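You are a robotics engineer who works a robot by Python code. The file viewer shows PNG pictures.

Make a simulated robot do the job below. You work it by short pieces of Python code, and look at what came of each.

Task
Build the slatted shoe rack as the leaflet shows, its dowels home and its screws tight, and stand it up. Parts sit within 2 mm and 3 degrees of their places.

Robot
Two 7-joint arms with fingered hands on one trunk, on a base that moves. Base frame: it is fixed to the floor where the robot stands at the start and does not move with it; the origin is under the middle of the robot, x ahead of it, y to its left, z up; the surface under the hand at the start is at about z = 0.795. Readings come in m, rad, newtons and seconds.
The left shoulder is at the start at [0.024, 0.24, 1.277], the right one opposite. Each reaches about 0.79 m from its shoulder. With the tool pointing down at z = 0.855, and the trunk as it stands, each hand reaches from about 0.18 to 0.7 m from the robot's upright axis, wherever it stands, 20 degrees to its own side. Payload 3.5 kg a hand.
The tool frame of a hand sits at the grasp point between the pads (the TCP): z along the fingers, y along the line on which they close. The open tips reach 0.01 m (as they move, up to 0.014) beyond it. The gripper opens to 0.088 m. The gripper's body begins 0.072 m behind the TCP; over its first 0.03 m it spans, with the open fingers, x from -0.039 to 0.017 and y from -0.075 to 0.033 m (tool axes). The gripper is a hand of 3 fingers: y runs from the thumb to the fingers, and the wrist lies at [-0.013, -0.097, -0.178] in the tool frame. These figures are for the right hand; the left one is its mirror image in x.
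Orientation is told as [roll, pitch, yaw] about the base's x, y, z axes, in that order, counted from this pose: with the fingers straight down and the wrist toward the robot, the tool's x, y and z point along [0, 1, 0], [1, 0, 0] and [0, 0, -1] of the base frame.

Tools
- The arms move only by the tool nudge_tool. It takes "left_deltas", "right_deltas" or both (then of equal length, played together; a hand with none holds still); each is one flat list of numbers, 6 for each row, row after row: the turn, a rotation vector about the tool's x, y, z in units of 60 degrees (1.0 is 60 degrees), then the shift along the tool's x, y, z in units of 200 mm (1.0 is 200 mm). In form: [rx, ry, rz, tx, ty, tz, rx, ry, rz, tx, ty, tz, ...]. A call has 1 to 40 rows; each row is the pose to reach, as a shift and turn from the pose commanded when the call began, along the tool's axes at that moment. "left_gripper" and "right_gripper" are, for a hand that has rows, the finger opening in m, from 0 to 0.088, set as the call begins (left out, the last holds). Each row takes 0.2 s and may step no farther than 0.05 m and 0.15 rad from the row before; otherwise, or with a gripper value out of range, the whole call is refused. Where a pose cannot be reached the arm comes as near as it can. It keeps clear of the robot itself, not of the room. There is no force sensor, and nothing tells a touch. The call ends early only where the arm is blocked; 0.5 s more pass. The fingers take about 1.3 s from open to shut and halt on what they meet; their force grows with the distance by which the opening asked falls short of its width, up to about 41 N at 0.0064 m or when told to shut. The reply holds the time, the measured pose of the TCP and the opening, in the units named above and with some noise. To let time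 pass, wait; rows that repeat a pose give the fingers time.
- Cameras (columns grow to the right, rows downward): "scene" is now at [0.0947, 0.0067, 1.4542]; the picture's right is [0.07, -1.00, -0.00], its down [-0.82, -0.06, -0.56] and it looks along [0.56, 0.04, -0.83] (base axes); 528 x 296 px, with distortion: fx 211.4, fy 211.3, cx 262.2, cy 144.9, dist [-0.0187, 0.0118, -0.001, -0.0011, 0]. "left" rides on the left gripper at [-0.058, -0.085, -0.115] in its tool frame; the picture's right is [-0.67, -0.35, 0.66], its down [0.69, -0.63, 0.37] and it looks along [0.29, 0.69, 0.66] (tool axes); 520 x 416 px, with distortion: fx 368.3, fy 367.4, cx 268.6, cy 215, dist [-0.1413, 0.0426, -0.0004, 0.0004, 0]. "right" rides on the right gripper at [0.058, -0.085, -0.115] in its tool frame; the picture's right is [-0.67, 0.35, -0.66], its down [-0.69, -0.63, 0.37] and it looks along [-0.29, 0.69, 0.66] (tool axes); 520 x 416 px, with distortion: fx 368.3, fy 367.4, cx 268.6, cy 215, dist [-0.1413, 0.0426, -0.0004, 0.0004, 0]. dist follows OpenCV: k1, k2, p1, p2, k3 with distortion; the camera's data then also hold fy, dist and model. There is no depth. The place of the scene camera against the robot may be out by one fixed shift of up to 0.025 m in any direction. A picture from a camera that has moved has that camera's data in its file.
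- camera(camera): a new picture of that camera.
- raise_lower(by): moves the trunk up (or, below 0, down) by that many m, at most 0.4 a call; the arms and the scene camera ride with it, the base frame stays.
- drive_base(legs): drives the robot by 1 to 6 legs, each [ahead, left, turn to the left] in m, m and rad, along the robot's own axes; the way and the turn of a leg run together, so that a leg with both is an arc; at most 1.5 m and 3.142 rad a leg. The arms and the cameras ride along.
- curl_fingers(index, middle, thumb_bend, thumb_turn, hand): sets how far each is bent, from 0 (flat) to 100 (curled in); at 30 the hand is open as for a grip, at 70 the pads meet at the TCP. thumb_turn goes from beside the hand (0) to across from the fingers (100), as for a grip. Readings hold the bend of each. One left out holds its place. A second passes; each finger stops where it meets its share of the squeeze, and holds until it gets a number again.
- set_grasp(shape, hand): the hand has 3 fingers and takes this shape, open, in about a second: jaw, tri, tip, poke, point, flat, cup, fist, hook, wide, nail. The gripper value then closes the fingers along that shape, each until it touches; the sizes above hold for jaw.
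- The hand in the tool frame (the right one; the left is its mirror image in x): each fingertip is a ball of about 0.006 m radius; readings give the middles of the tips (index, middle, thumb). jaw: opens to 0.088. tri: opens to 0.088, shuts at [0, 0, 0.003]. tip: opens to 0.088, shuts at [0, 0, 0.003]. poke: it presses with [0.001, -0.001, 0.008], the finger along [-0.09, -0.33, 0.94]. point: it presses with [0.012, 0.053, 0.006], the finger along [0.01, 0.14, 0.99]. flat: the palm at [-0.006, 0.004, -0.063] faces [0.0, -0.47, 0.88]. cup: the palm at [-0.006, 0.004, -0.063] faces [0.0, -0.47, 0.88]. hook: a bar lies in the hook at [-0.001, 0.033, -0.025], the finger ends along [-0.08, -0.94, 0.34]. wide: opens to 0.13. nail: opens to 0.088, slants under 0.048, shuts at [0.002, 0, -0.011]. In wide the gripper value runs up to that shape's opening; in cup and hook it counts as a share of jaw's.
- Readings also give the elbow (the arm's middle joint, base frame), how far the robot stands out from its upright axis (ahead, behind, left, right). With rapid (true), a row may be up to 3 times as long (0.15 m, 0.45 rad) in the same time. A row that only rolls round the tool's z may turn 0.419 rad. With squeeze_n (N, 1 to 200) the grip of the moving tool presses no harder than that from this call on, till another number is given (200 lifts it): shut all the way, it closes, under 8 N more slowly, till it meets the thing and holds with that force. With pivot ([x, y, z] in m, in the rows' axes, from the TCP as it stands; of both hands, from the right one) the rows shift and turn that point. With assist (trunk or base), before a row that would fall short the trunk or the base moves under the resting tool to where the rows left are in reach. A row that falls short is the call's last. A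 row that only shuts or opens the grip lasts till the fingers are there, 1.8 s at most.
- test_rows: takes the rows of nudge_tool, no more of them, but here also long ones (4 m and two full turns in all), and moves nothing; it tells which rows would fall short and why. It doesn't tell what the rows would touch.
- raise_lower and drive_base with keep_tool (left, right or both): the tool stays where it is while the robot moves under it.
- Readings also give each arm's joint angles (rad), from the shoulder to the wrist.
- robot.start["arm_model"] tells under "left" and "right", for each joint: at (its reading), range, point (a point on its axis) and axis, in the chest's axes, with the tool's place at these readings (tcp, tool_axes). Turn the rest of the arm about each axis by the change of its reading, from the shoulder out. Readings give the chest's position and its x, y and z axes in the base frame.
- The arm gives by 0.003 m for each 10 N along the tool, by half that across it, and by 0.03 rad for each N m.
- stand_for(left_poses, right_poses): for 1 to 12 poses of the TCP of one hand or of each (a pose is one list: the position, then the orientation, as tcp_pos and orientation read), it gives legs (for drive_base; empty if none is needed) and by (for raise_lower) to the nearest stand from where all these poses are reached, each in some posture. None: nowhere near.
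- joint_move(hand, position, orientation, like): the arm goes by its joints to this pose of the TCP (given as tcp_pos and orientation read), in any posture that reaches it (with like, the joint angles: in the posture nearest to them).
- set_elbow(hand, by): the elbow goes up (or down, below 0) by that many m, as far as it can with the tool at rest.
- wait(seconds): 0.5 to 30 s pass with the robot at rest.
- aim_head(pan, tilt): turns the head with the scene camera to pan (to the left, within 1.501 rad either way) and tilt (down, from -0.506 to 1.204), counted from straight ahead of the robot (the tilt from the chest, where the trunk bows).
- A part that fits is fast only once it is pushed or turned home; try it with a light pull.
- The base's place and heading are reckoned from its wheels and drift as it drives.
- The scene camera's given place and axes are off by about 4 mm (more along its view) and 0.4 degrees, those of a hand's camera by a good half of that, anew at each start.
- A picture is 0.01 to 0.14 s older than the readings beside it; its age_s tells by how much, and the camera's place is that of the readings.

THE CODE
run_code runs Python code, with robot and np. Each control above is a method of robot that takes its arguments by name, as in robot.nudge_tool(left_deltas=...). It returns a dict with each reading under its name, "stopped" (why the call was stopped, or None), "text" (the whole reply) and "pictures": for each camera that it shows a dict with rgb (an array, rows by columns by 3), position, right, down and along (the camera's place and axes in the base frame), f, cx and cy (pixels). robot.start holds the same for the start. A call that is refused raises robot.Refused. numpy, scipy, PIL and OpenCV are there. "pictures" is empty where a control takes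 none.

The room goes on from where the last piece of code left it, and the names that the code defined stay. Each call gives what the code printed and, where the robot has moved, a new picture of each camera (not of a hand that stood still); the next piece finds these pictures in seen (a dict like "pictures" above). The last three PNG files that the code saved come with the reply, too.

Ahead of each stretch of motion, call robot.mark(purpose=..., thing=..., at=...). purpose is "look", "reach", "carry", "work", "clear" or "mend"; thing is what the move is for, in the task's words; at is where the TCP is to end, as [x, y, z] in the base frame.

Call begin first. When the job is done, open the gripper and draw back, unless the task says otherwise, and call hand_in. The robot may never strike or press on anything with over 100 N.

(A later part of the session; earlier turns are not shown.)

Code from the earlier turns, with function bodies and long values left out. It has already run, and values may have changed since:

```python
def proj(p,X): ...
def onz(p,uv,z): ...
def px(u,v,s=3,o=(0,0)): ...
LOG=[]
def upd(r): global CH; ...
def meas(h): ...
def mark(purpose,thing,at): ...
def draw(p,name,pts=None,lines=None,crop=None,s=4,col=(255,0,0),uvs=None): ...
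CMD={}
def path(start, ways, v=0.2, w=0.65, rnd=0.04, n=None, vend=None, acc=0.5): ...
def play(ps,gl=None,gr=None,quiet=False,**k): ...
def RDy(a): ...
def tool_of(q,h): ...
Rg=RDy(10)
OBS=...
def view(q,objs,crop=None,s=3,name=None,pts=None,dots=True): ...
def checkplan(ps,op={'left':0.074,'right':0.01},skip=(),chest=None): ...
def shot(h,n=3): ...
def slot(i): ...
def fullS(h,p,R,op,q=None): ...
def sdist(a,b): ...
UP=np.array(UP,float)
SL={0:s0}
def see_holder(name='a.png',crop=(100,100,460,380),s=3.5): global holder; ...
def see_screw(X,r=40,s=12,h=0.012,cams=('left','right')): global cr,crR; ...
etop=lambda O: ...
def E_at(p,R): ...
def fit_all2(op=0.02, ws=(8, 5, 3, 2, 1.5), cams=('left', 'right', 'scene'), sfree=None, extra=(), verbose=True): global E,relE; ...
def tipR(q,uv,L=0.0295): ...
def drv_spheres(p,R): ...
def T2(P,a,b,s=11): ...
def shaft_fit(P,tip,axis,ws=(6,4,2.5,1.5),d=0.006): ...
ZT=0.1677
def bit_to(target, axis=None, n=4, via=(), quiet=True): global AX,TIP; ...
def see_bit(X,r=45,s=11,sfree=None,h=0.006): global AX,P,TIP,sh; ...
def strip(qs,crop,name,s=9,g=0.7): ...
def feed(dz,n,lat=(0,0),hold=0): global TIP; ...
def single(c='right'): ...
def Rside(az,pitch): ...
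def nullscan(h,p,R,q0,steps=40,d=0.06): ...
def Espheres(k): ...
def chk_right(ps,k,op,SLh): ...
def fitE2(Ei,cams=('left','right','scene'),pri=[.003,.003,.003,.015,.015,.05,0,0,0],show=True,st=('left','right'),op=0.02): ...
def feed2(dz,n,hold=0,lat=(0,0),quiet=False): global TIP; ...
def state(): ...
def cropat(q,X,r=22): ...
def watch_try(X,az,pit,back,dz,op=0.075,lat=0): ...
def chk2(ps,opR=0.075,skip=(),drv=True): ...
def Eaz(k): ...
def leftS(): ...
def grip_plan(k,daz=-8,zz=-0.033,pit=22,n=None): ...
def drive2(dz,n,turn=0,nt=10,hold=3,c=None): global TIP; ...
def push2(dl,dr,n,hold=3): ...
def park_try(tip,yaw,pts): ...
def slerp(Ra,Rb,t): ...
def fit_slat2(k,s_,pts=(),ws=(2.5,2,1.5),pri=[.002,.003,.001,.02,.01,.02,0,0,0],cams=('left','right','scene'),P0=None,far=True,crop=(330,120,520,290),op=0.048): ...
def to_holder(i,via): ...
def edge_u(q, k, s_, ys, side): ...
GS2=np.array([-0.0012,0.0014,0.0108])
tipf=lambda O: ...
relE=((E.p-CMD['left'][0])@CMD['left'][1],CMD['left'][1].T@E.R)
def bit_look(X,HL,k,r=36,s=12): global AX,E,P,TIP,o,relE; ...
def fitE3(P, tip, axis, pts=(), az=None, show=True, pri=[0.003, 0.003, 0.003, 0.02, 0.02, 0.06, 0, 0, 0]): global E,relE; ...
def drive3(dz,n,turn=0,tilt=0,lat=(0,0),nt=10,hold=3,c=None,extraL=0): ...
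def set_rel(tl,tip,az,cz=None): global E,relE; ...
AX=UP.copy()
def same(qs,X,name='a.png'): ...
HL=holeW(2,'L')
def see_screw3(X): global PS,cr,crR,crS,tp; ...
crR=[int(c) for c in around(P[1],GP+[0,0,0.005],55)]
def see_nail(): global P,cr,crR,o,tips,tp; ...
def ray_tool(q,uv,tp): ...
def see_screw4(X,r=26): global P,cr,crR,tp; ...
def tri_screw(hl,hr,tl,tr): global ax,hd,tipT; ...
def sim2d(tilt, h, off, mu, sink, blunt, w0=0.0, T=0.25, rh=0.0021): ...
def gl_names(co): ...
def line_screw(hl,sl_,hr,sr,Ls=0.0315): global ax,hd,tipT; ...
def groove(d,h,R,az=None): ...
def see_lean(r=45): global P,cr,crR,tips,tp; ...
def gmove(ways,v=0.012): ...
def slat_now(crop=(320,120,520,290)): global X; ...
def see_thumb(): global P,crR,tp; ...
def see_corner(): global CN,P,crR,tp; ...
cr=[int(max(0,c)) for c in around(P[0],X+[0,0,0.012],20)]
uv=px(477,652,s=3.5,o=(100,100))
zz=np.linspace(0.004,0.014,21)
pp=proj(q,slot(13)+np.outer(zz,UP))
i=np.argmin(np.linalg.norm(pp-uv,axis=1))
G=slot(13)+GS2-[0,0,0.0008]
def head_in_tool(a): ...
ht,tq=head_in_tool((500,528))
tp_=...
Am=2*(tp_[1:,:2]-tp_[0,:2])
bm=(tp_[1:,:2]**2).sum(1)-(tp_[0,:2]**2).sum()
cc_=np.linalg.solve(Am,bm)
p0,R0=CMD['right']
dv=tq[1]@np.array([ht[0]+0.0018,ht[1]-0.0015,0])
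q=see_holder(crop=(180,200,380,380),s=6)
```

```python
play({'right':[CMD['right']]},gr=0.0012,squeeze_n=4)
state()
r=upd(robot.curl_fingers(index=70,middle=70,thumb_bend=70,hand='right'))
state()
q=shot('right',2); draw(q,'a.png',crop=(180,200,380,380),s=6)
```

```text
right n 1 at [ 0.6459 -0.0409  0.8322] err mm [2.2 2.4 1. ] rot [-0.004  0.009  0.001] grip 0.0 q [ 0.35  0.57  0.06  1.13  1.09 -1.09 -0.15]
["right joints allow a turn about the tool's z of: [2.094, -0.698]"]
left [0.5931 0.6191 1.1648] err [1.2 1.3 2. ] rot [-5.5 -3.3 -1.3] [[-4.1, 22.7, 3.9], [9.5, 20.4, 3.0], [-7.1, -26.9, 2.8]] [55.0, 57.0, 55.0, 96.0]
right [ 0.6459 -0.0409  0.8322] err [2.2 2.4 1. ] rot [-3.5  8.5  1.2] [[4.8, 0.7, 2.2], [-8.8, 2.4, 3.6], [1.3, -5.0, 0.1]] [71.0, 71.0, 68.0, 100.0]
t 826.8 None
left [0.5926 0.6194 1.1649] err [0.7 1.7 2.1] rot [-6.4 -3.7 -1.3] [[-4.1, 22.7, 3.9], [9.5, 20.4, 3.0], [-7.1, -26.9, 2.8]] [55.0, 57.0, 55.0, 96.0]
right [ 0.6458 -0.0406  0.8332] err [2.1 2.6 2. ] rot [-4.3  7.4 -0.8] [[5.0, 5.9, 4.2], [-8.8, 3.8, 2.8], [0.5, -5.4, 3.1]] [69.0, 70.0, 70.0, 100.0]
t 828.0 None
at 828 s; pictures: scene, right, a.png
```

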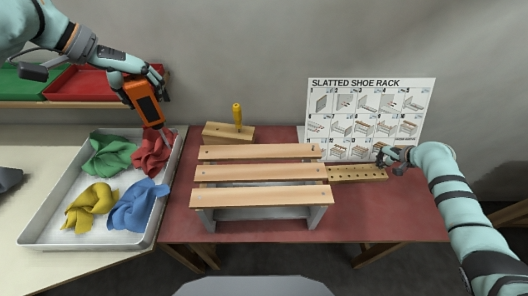

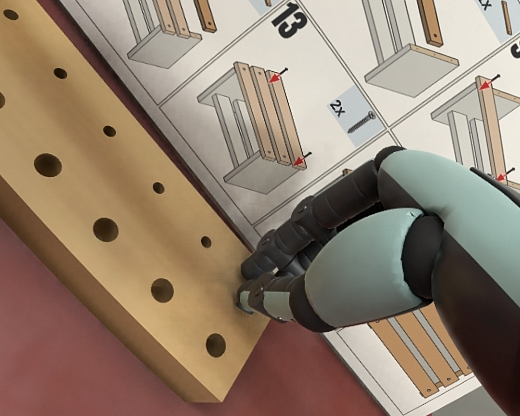

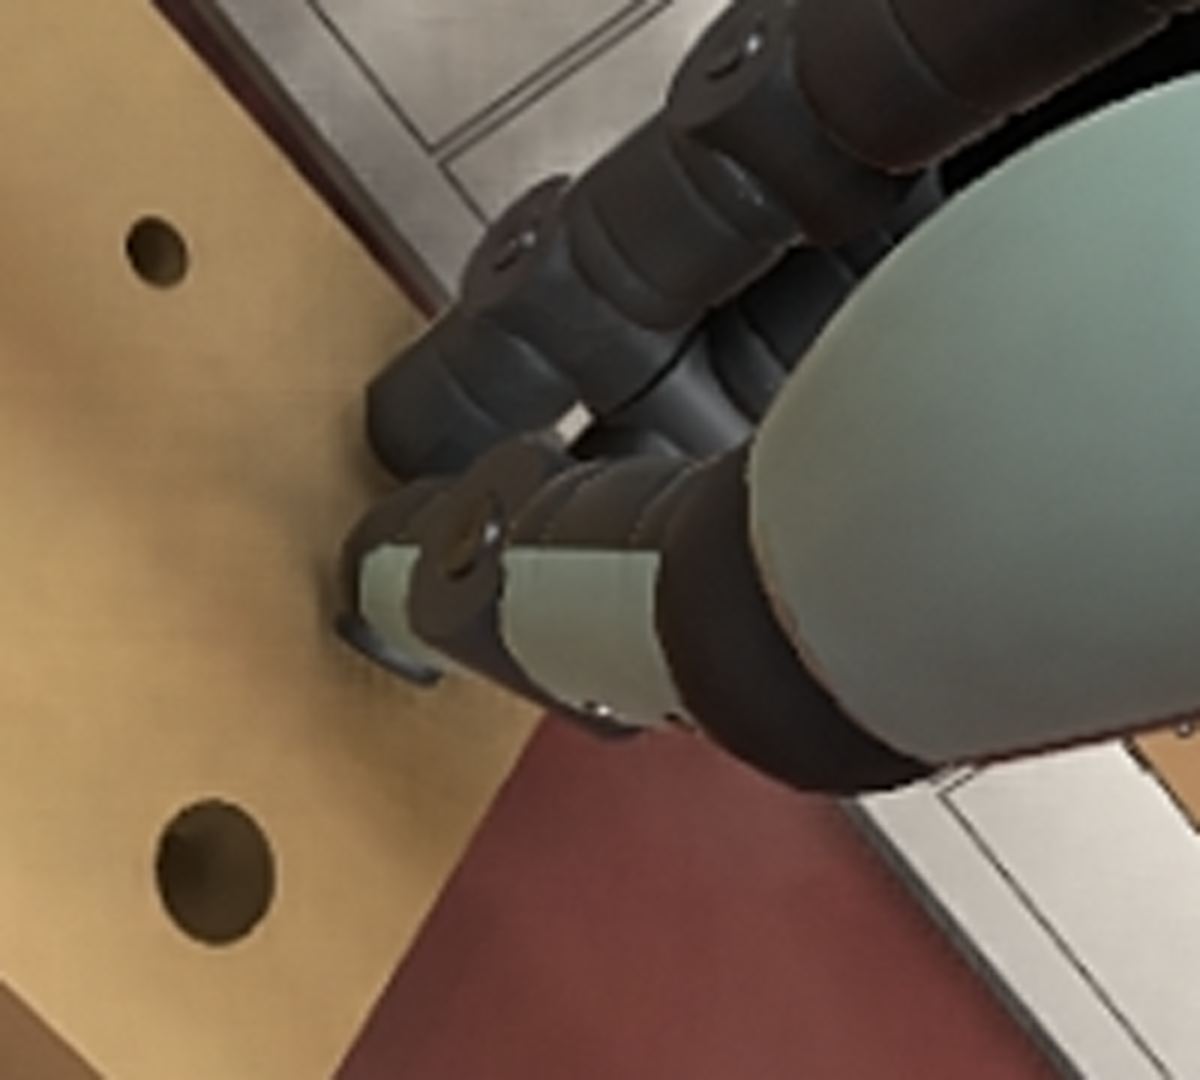

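```python
p0,R0=CMD['right']
mark('carry','screw',HL+[0,0,0.02])
play({'right':[(p0+[0,0,z],R0) for z in (0.004,0.011,0.02,0.029,0.036)]})
state()
q=shot('right',4); draw(q,'a.png',crop=(190,240,310,350),s=10)
tp=tool_of(q,'right')
print([((proj(q,(tp[0]+tp[1]@np.array(t_))[None])[0]-[190,240]+0.5)*10).round(0) for t_ in ([-0.0025,0.0015,0.0315],[-0.0056,0.0035,0.0315],[-0.002,0.0015,0.0])])
```

```text
right n 5 at [ 0.645  -0.041   0.8682] err mm [1.4 2.2 1. ] rot [-0.006  0.005 -0.002] grip 0.0 q [ 0.33  0.61  0.07  1.26  1.12 -1.21 -0.03]
["right joints allow a turn about the tool's z of: [2.269, -0.873]"]
left [0.5929 0.6191 1.1649] err [1.  1.3 2.1] rot [-5.5 -3.3 -1.3] [[-4.1, 22.7, 3.9], [9.5, 20.4, 3.0], [-7.1, -26.9, 2.8]] [55.0, 57.0, 55.0, 96.0]
right [ 0.645  -0.041   0.8682] err [1.4 2.2 1. ] rot [-6.   5.  -1.8] [[5.0, 5.9, 4.2], [-8.8, 5.7, 3.8], [0.9, -6.9, 1.9]] [70.0, 69.0, 70.0, 100.0]
t 829.4 None
[array([347., 605.]), array([410., 612.]), array([768., 441.])]
at 829 s; pictures: scene, right, a.png
```

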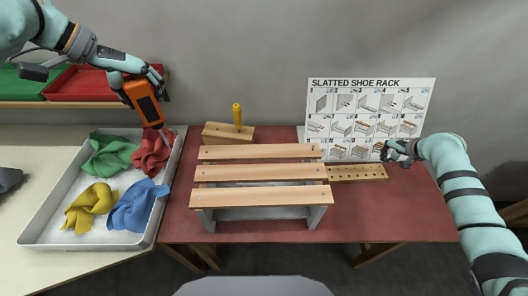

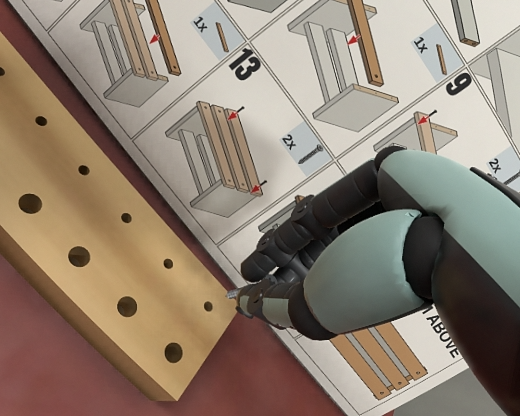

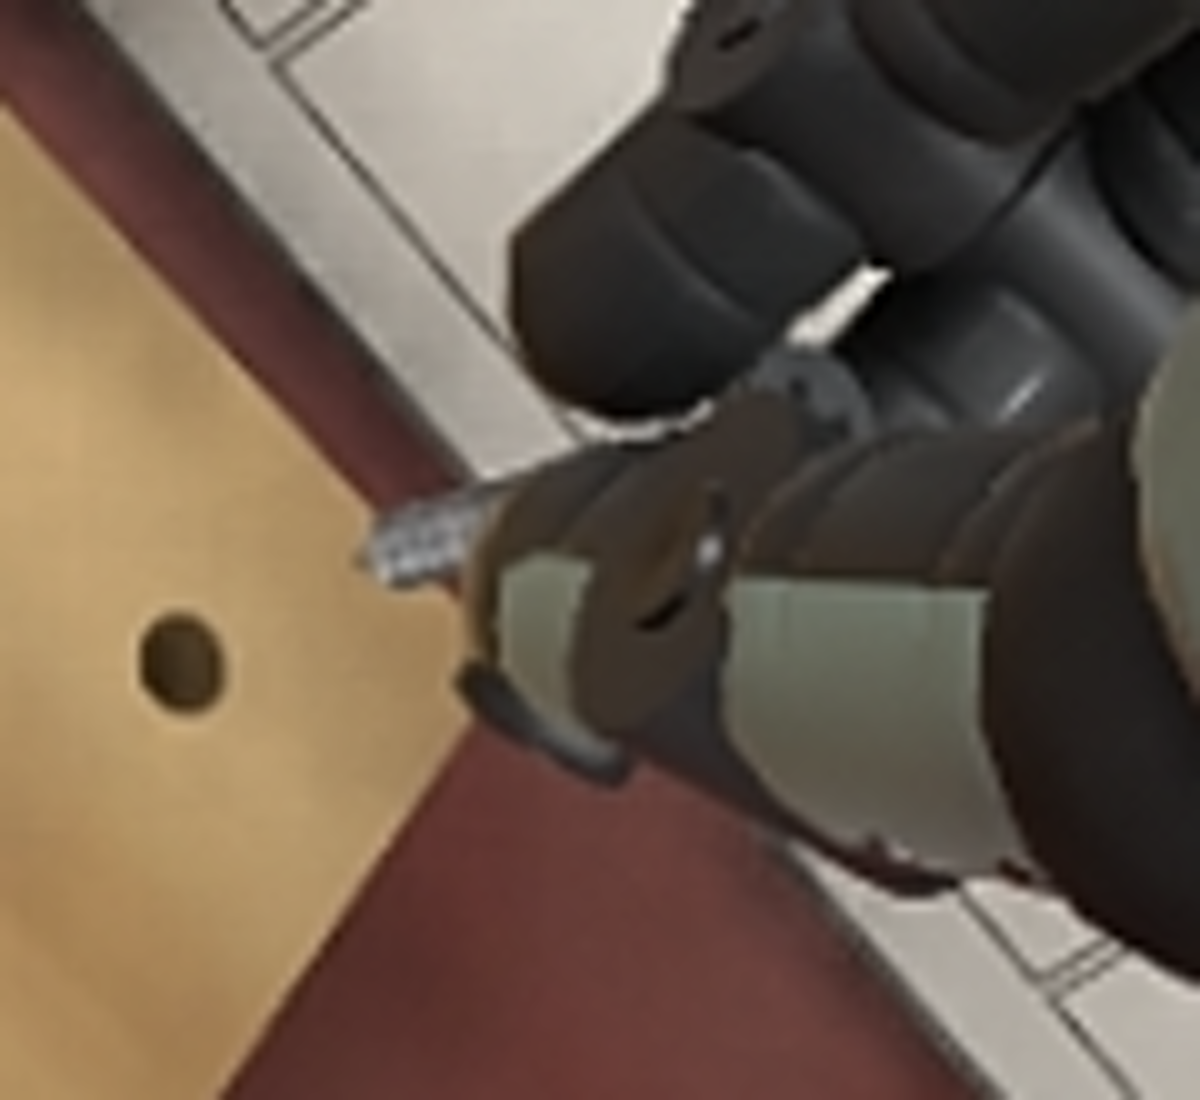

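```python
o1,d1=ray_tool(q,px(805,410,s=10,o=(190,240)),tp); o2,d2=ray_tool(q,px(352,565,s=10,o=(190,240)),tp)
for z in (-0.003,-0.0015,0): print(((o1+d1*(z-o1[2])/d1[2])*1e3).round(1),((o2+d2*(z+0.0315-o2[2])/d2[2])*1e3).round(1))
tipT=o2+d2*(0.0295-o2[2])/d2[2]; hd=o1+d1*(-0.002-o1[2])/d1[2]
XL=SL[2].W([0,0.149,0.0069]); Rt=RDy(42); pt=XL+[0,0,0.009]-Rt@tipT
p0,R0=CMD['right']
pth=path(CMD['right'],[(p0+[-0.002,0.03,0.14],slerp(R0,Rt,0.3)),(np.array([0.64,0.2,1.065]),slerp(R0,Rt,0.75)),(np.array([0.63,0.44,1.06]),Rt),(pt+[0,0,0.025],Rt),(pt,Rt)],v=0.2,rnd=0.05)
ps={'right':pth}; checkplan(ps,op={'left':0.04,'right':0.005})
pl,Rl=CMD['left']; Sl=np.r_[fullS('left',pl,Rl,0.04),Espheres(E_at(pl,Rl))]
print([(int(((p+R_@tipT)[2]-0.979)*1e3),int(1e3*sdist(fullS('right',p,R_,0.005),Sl))) for p,R_ in pth])
```

```text
[-1.3  1.7 -3. ] [-0.4  1.5 28.5]
[-2.2  2.9 -1.5] [-1.1  2.4 30. ]
[-3.   4.1  0. ] [-1.7  3.4 31.5]
right ik err 0.0001 max dq [0.06 0.08 0.06 0.09 0.09 0.11 0.08] end [ 0.93 -0.01 -0.74  1.45  0.93 -1.65  0.87] [(29, 'ho'), (51, 'ho'), (82, 'le'), (91, 'tr'), (92, 'tr'), (92, 'tr'), (90, 'tr'), (88, 'tr'), (85, 's2'), (74, 's2'), (75, 's2'), (75, 'tr'), (70, 'tr'), (65, 'tr'), (59, 'tr'), (54, 'tr'), (48, 'tr'), (43, 'tr'), (39, 'tr'), (36, 's2'), (28, 's2')]
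every row is in reach
[(-133, 572), (-111, 566), (-74, 555), (-37, 544), (-8, 527), (9, 500), (20, 467), (30, 434), (40, 401), (49, 364), (54, 325), (55, 286), (54, 248), (53, 210), (52, 172), (51, 135), (48, 100), (41, 63), (34, 29), (16, 25), (9, 27)]
at 829 s; pictures: scene
```

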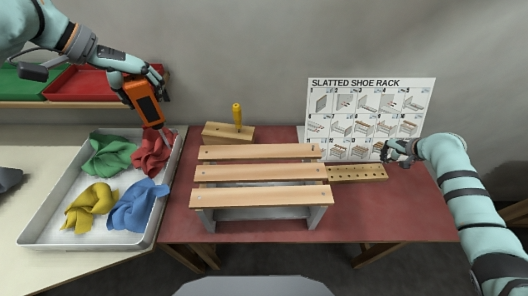

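```python
mark('carry','screw',pt)
play(ps)
cL=CMD['left']
P=see_screw(XL,r=30,s=14); tp=tool_of(P[1],'right')
print('model tip',((tp[0]+tp[1]@tipT-XL)*1e3).round(1)); state()
```

```text
right n 21 at [0.5961 0.5291 1.0172] err mm [ 3.   2.  -0.5] rot [0.003 0.009 0.002] grip 0.0 q [ 1.06  0.11 -0.91  1.44  1.06 -1.54  0.98]
["right joints allow a turn about the tool's z of: [1.047, -1.396]"]
left true-cmd mm [ 0.4 -1.2 -1.8] mrad [-8.  -3.5 -2.1]
right true-cmd mm [ 1.6  0.4 -0.1] mrad [ 4.4 10.7  0.4]
model tip [1.3 0.5 8.9]
left [0.5933 0.6196 1.1651] err [1.  3.1 4.1] rot [-6.4 -3.7 -1.3] [[-5.0, 22.0, 4.4], [9.1, 19.4, 2.8], [-7.1, -26.9, 2.8]] [55.0, 57.0, 55.0, 96.0]
right [0.5961 0.5291 1.0172] err [ 1.4  1.6 -0.4] rot [2.6 9.1 1.6] [[5.0, 5.9, 4.2], [-8.8, 5.7, 3.8], [0.9, -6.9, 1.9]] [70.0, 69.0, 70.0, 100.0]
t 834.7 None
at 835 s; pictures: scene, right, a.png, b.png
```

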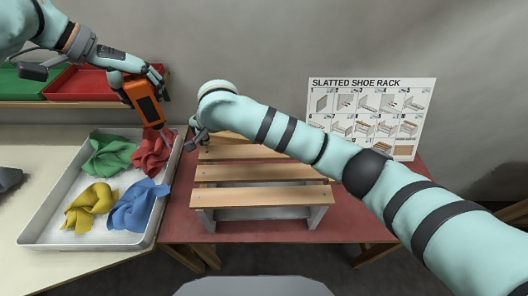

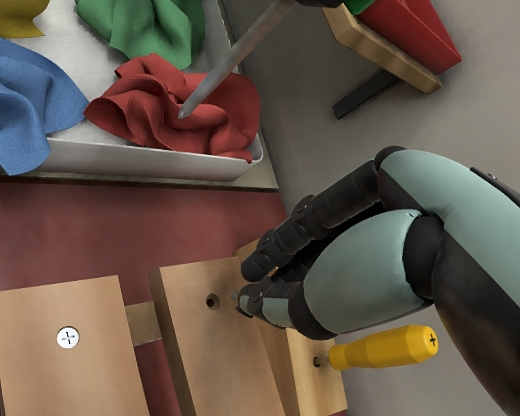

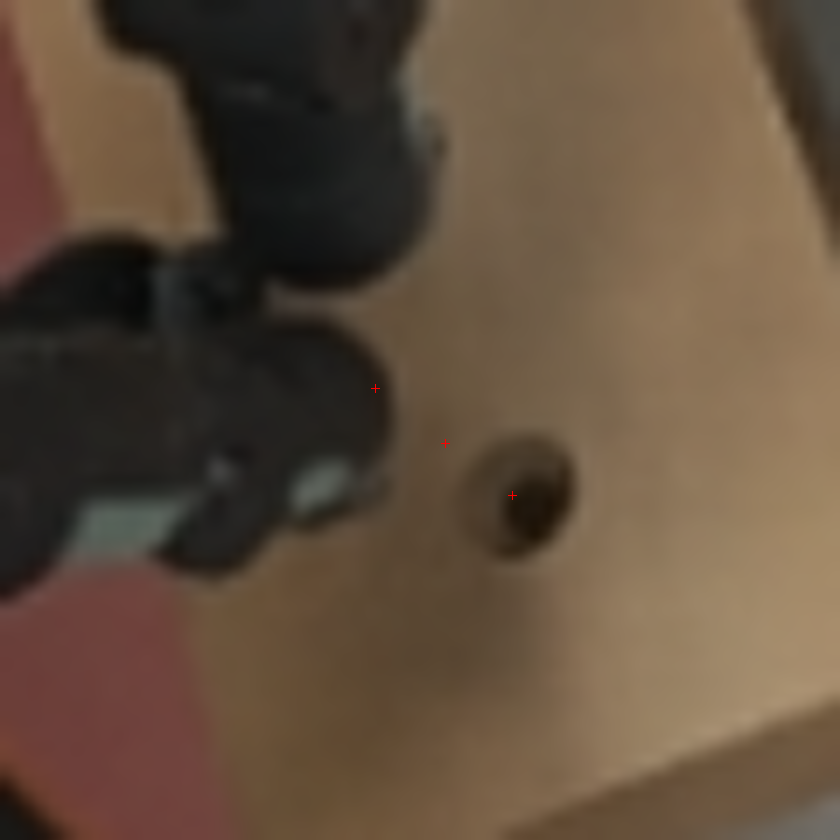

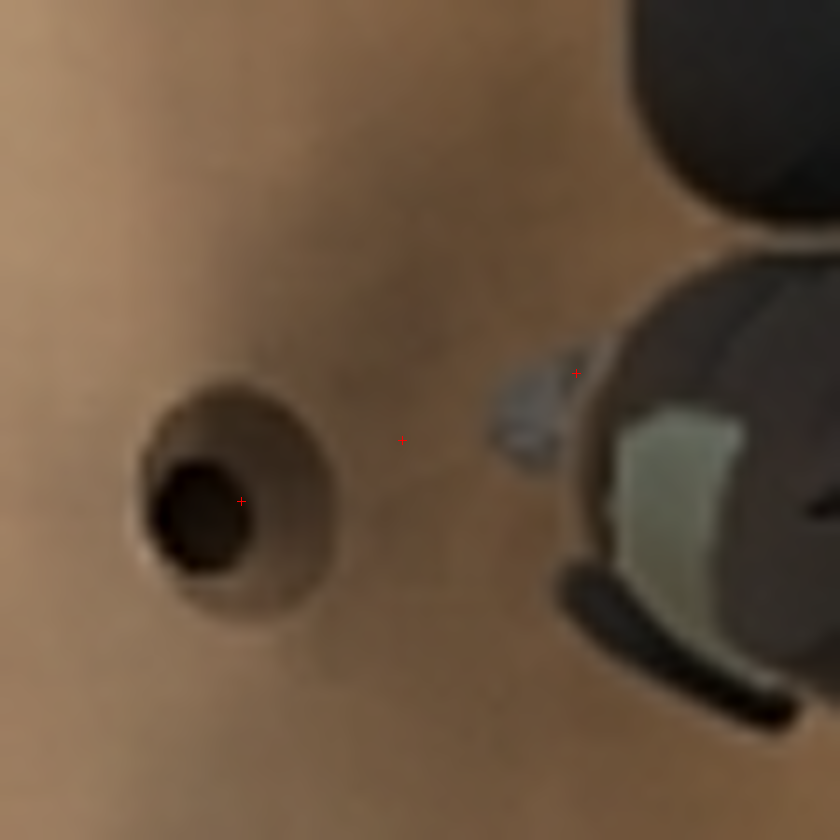

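```python
Tt=T2(P,(387,487),(484,433),s=14); print(Tt,((Tt[0]-XL)*1e3).round(1),'tool',(((Tt[0]-tp[0])@tp[1])*1e3).round(1))
hl=np.ravel(onz(P[0],px(520,497,s=14,o=cr[:2]),XL[2])); hr=np.ravel(onz(P[1],px(238,503,s=14,o=crR[:2]),XL[2])); print((hl-XL)*1e3,(hr-XL)*1e3)
qr=shot('right',6)
for a_ in('position','right','down','along'): qr[a_]=P[1][a_]
qr['rgb']=np.clip(255*(qr['rgb']/200.)**0.7,0,255).astype(np.uint8)
draw(qr,'b.png',crop=(215,250,300,325),s=13,pts=[Tt[0],tp[0]+tp[1]@hd])
```

```text
(array([0.6005, 0.5278, 0.9869]), [0.0, 0.0]) [ 5.2 -0.1  7.6] tool [-3.9  4.6 30.7]
[-0.4417  0.2737  0.    ] [-0.1689 -0.0131  0.    ]
at 835 s; pictures: b.png
```

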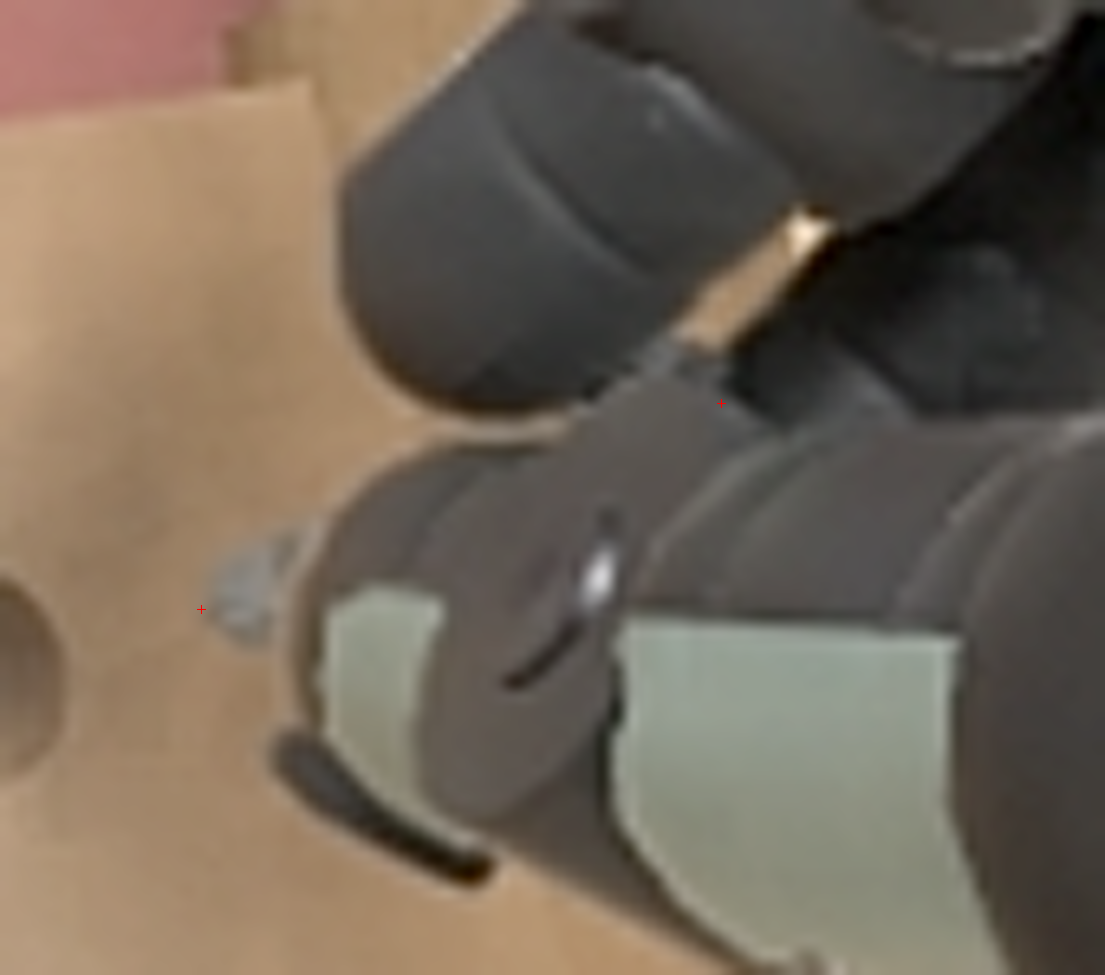

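```python
tipT=(Tt[0]-tp[0])@tp[1]
p0,R0=CMD['right']; dv=XL+[-0.0004,0.0001,0.0012]-Tt[0]
play({'right':[(p0+dv*[0.7,0.7,0.45],R0),(p0+dv,R0)]})
P=see_screw(XL,r=24,s=18); tp=tool_of(P[1],'right')
print('model tip',((tp[0]+tp[1]@tipT-XL)*1e3).round(1))
```

```text
right n 2 at [0.5924 0.5286 1.0117] err mm [3.2 1.  0.5] rot [0.001 0.006 0.002] grip 0.0 q [ 1.04  0.11 -0.92  1.46  1.04 -1.54  1.  ]
["right joints allow a turn about the tool's z of: [1.047, -1.396]"]
left true-cmd mm [-0.5  1.4  1.4] mrad [-10.2  -2.8   0.6]
right true-cmd mm [0.6 0.2 0.5] mrad [ 3.6 12.6  0.9]
model tip [0.1 0.3 1.7]
at 836 s; pictures: scene, right, a.png, b.png
```

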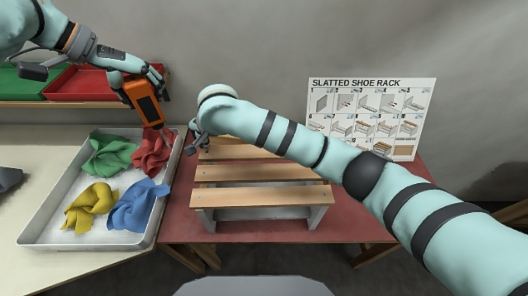

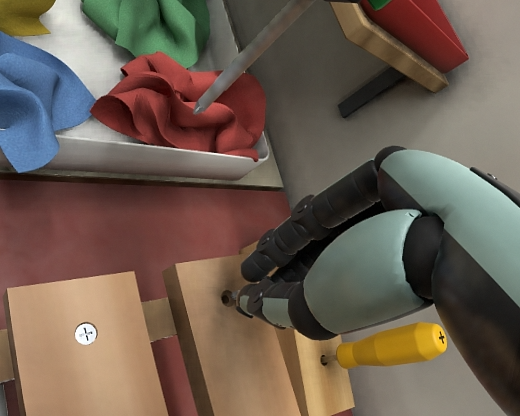

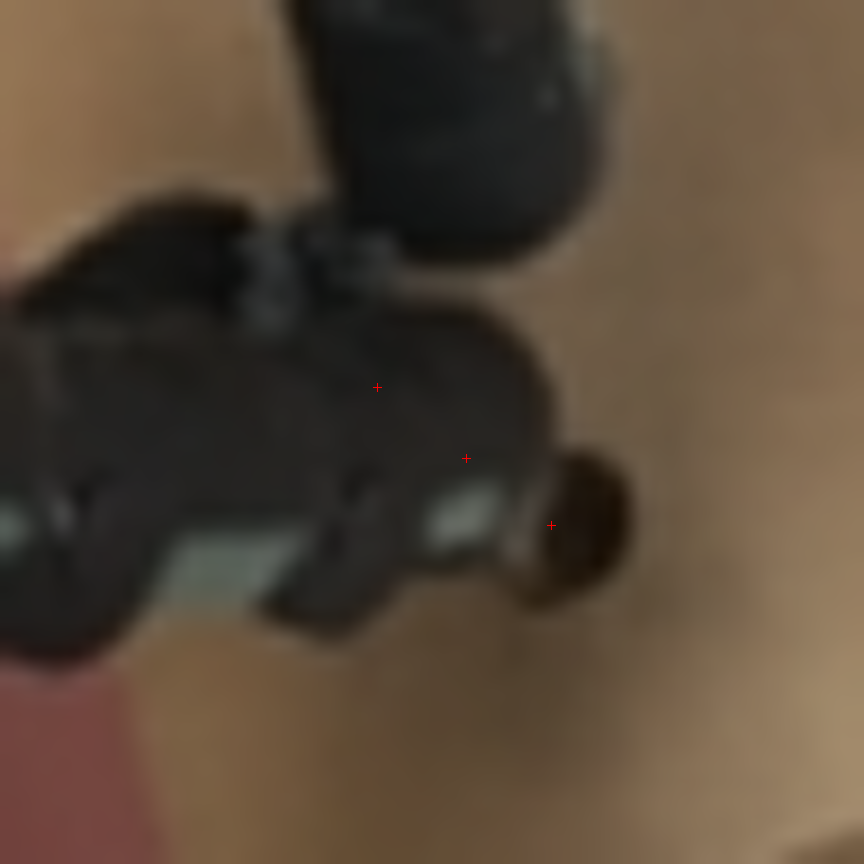

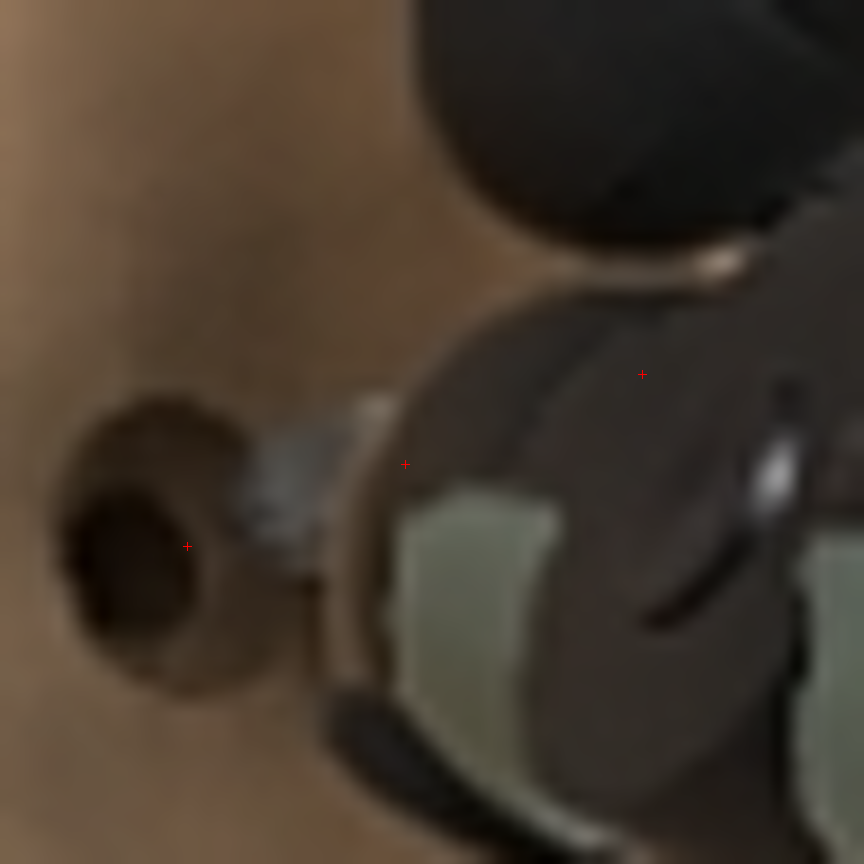

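```python
p0,R0=CMD['right']
play({'right':[(p0+np.array(d_)/1e3,R0) for d_ in ((0,-0.2,-2.5),(0.4,-0.2,-6.5),(1.3,-0.1,-10.5),(2.4,0,-14.5))]})
P=see_screw(XL,r=24,s=18); tp=tool_of(P[1],'right')
print('model tip',((tp[0]+tp[1]@tipT-XL)*1e3).round(1),'pinch',((tp[0]+tp[1]@np.array([-0.0018,0.0015,0.003])-XL)*1e3).round(1)); state()
```

```text
right n 4 at [0.5949 0.5292 0.9981] err mm [2.7 1.3 0.9] rot [0.001 0.01  0.002] grip 0.0 q [ 1.03  0.1  -0.93  1.43  1.01 -1.49  0.97]
["right joints allow a turn about the tool's z of: [1.047, -1.396]"]
left true-cmd mm [ 0.5 -1.6 -1.8] mrad [-7.  -3.8 -1.8]
right true-cmd mm [-0. -0.  1.] mrad [ 3.1 10.1  0.4]
model tip [  2.6   0.3 -11.7] pinch [-0.9 -0.4 16. ]
left [0.5933 0.6197 1.165 ] err [1.  3.4 4.4] rot [-6.4 -3.7 -1.3] [[-4.3, 20.4, 4.1], [9.5, 20.2, 3.0], [-6.9, -27.1, 3.1]] [56.0, 57.0, 55.0, 96.0]
right [0.5949 0.5292 0.9981] err [ 2.8  1.4 -0.2] rot [0.5 9.9 1.6] [[5.0, 5.9, 4.2], [-8.8, 5.7, 3.8], [0.9, -6.9, 1.9]] [70.0, 69.0, 70.0, 100.0]
t 837.0 None
at 837 s; pictures: scene, right, a.png, b.png
```

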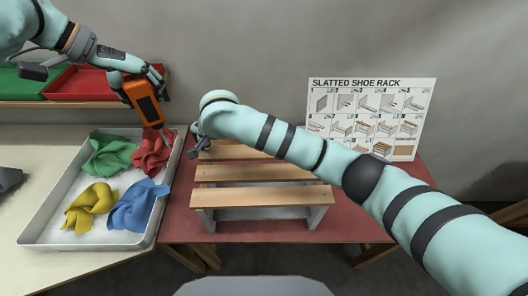

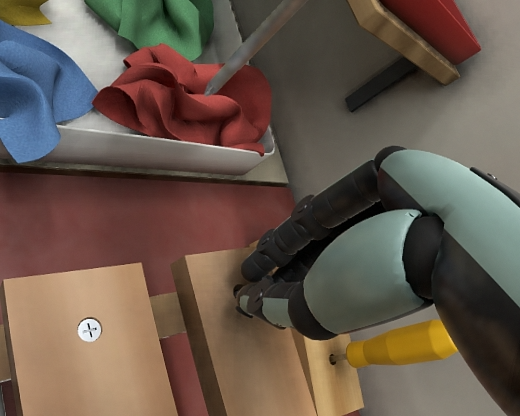

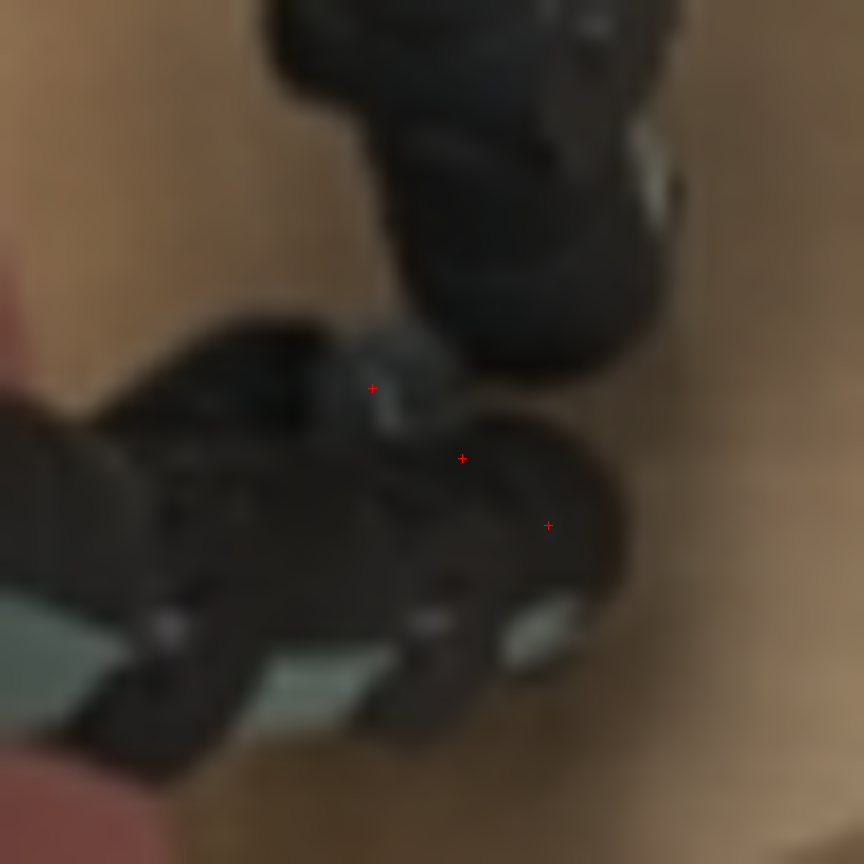

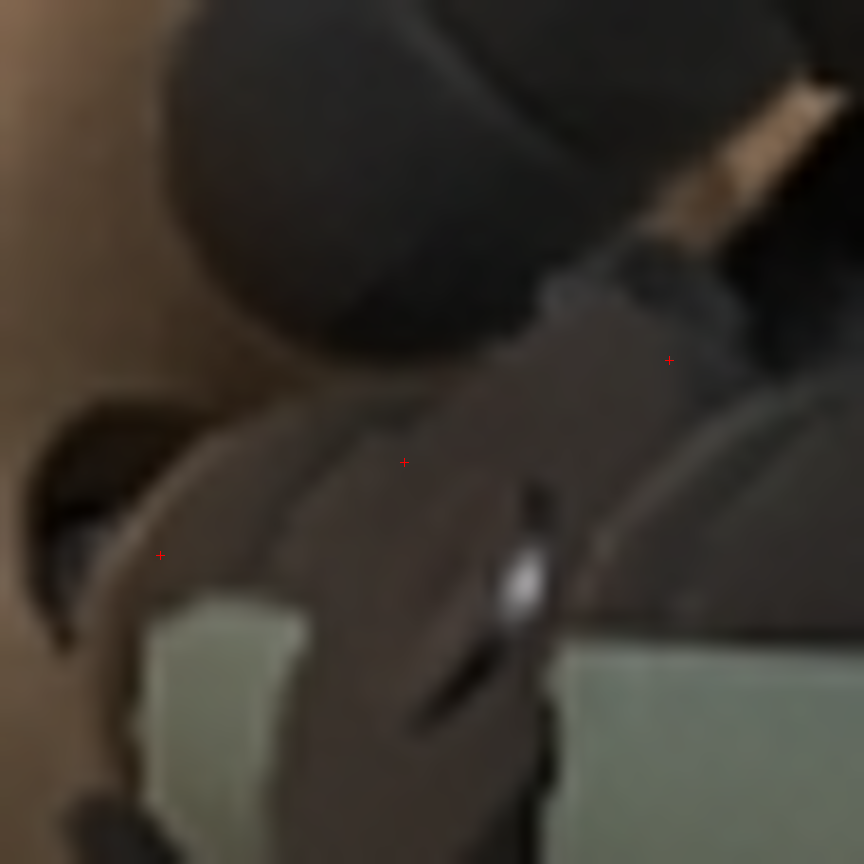

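```python
p0,R0=CMD['right']
play({'right':[(p0+[0.0006,0.0003,-0.0022],R0)]})
mark('clear','screw',p0+[0,0,0.035])
play({'right':[CMD['right']]},gr=0.024)
P=see_screw(XL,r=24,s=18); tp=tool_of(P[1],'right'); state()
```

```text
right n 1 at [0.595  0.5293 0.9948] err mm [ 2.3  1.1 -1.3] rot [0.001 0.01  0.002] grip 0.0 q [ 1.02  0.1  -0.93  1.42  1.01 -1.48  0.96]
["right joints allow a turn about the tool's z of: [1.047, -1.396]"]
right n 1 at [0.595  0.5295 0.995 ] err mm [ 2.2  1.3 -1.1] rot [0.001 0.01  0.002] grip 0.0221 q [ 1.02  0.1  -0.93  1.42  1.01 -1.48  0.96]
["right joints allow a turn about the tool's z of: [1.047, -1.396]"]
left true-cmd mm [0.  0.5 0.3] mrad [-8.  -2.5 -1. ]
right true-cmd mm [-0.  -0.3 -0.1] mrad [2.9 6.  2.7]
left [0.5933 0.6197 1.165 ] err [1.  2.9 4.1] rot [-6.4 -3.7 -1.3] [[-4.5, 22.3, 4.7], [10.6, 19.9, 3.1], [-6.1, -26.3, 3.4]] [55.0, 57.0, 55.0, 96.0]
right [0.595  0.5295 0.995 ] err [ 2.2  1.6 -1. ] rot [0.5 9.9 1.6] [[5.0, 18.0, 2.5], [-9.2, 18.0, 3.6], [-0.7, -17.8, 2.3]] [59.0, 59.0, 60.0, 100.0]
t 839.2 None
at 839 s; pictures: scene, right, a.png, b.png
```

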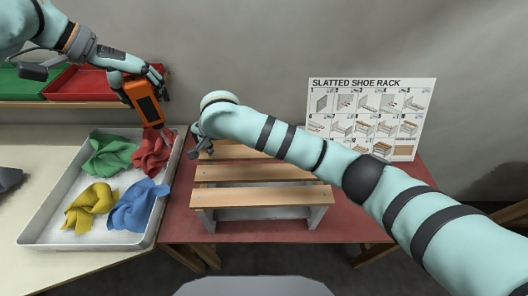

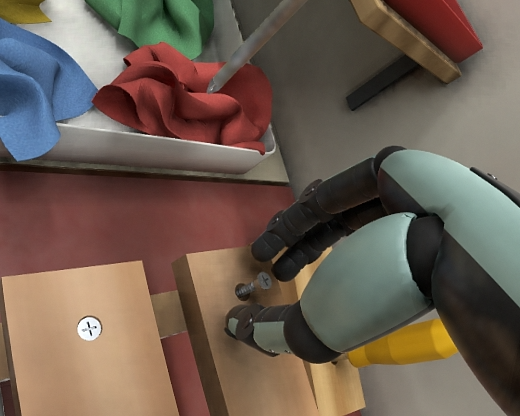

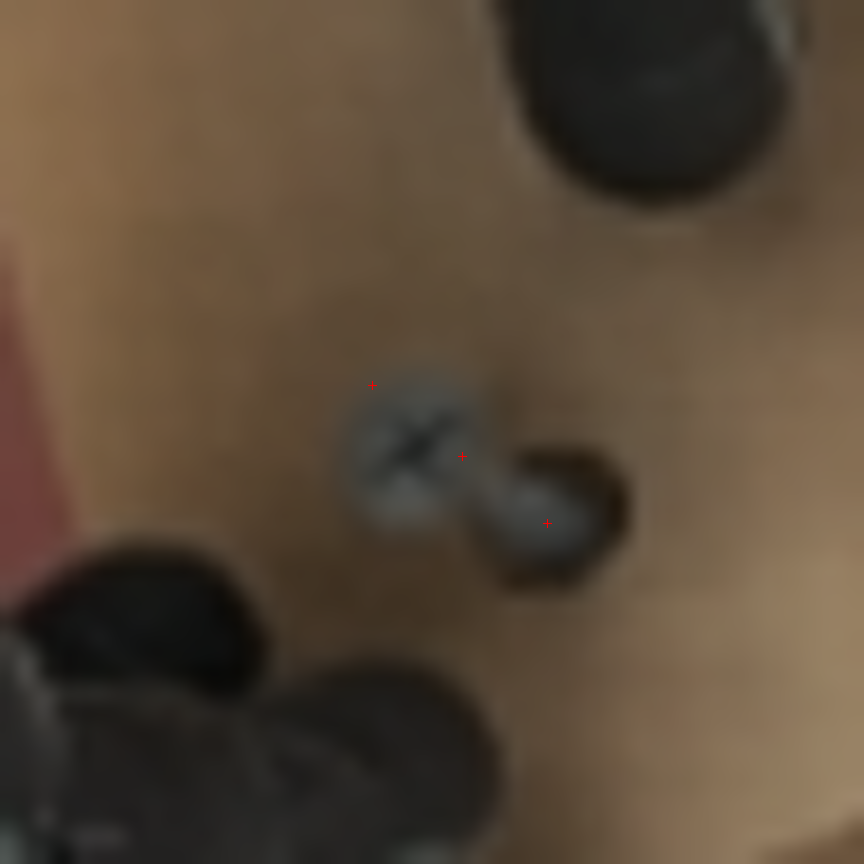

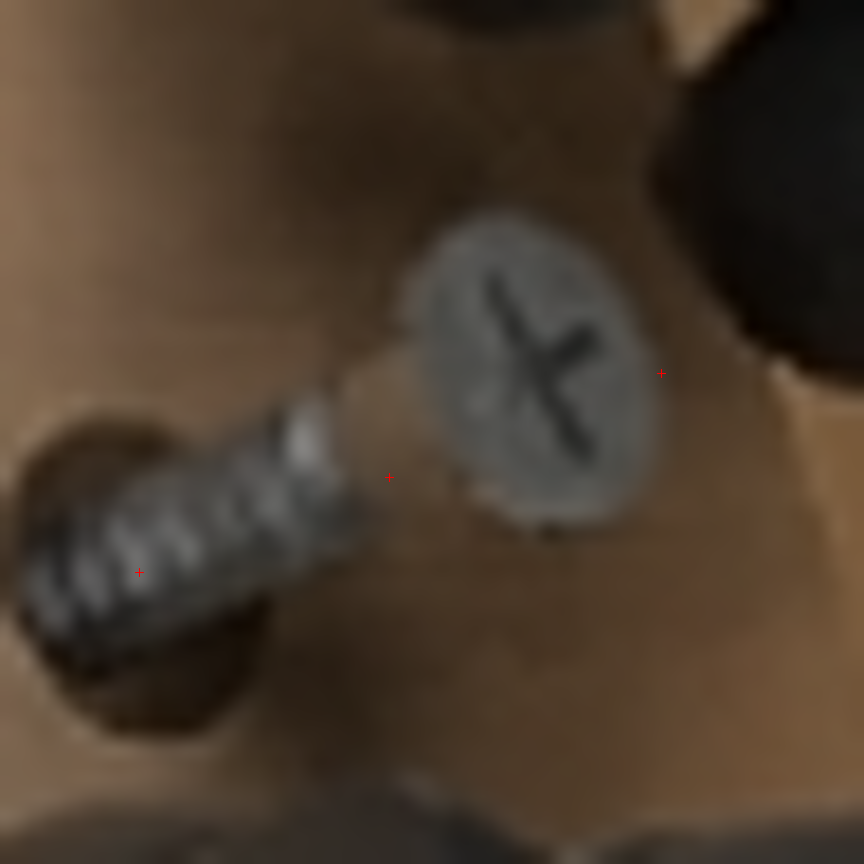

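```python
hL=T2(P,(413,447),(538,368),s=18); print((hL[0]-XL)*1e3,hL[1],(hL[0]-HL)*1e3); HEADL=hL[0]
cL=CMD['left']; cR=CMD['right']
o,Pq=fit_slat2(2,SL[2].copy(),pri=[.002,.003,.0002,.001,.003,.02,0,0,0],far=False,crop=(320,120,520,290),op=0.024)
print(relE,AX)
```

```text
[ 0.4909  1.298  15.4216] [0.0001, 0.0001] [ 0.8234  2.1369 15.1847]
left hole [ 0.04  0.54 -0.06] right hole [0.28 0.55 0.29] rot [-1.  -4.9  0.8]
(array([-0.0049, -0.0031, -0.0055]), array([[ 0.1566,  0.9875,  0.016 ],
       [ 0.9875, -0.1569,  0.0167],
       [ 0.019 ,  0.0132, -0.9997]])) [0. 0. 1.]
at 839 s; pictures: a.png, b.png
```

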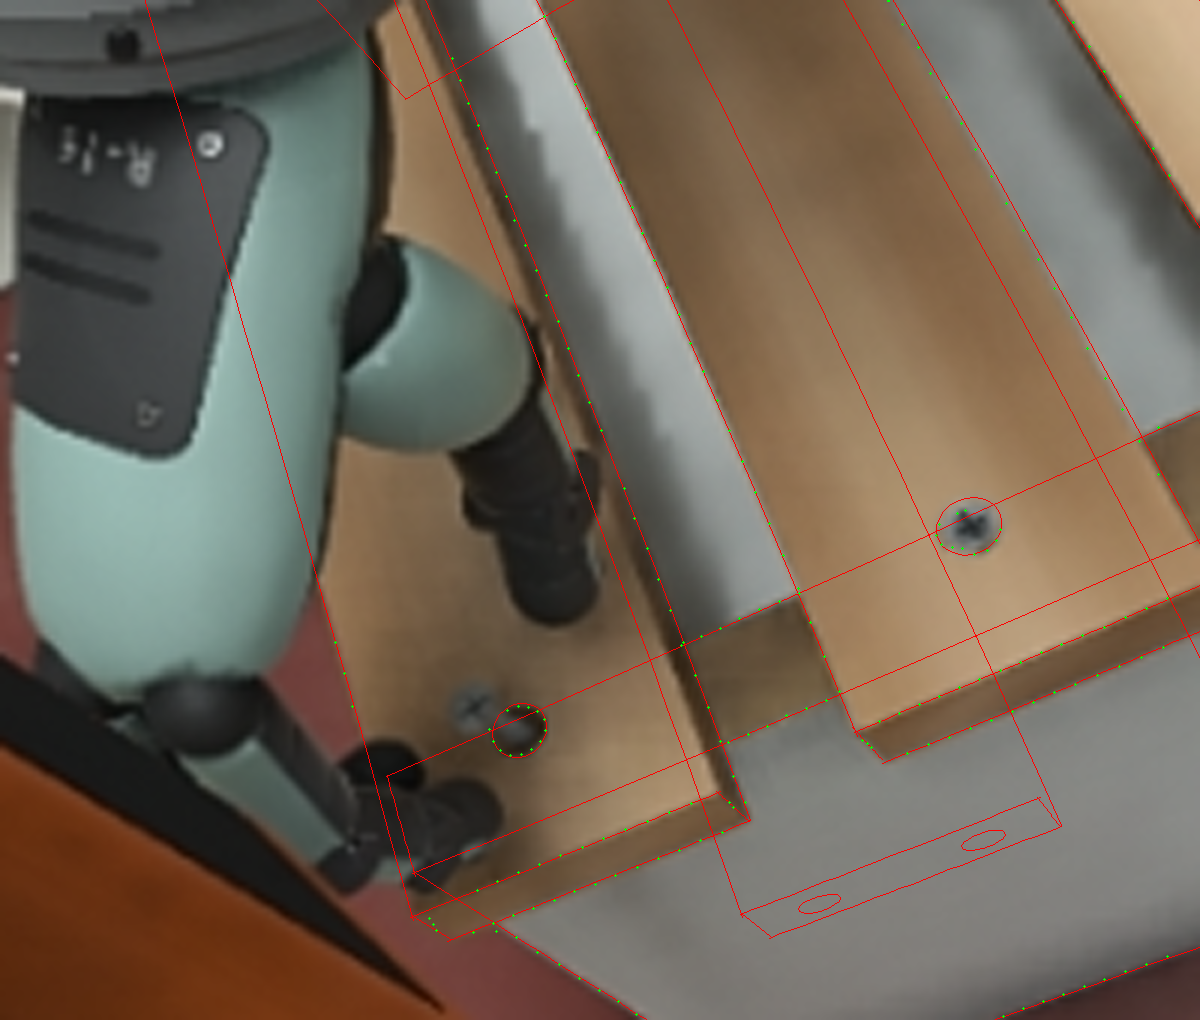

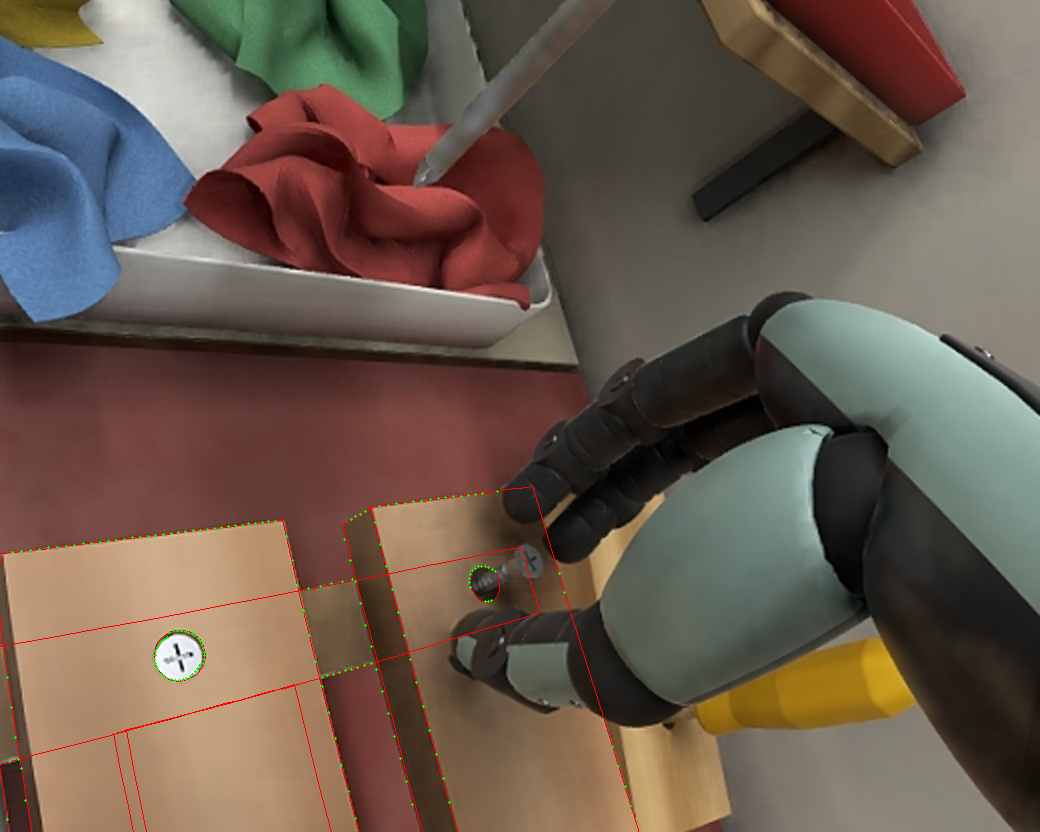

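```python
SL[2]=o['s2']; OBS['s2']=(SL[2].p.copy(),OBS['s1'][1],SL[2].R.copy()); XL=SL[2].W([0,0.149,0.0069]); XR=SL[2].W([0,-0.149,0.0069])
P=Pq; tl=tool_of(P[0],'left'); print(tl[0],CMD['left'][0],meas('left')[0])
Ei=E_at(*CMD['left'])
draw(P[2],'c.png',crop=(105,50,195,150),s=10,pts=[Ei.W([0,0,-ZT]),Ei.p])
view(P[0],{'E':Ei},s=2,name='a.png')
draw(P[1],'b.png',crop=(180,0,330,120),s=8,pts=[Ei.W([0,0,-ZT])])
print(Ei.dim,Ei.W([0,0,-ZT]))
```

```text
[0.592 0.617 1.161] [0.5923 0.6168 1.1609] [0.5933 0.6197 1.165 ]
[0.0411 0.0411 0.1076] [0.5865 0.6179 0.9986]
at 839 s; pictures: c.png, a.png, b.png
```

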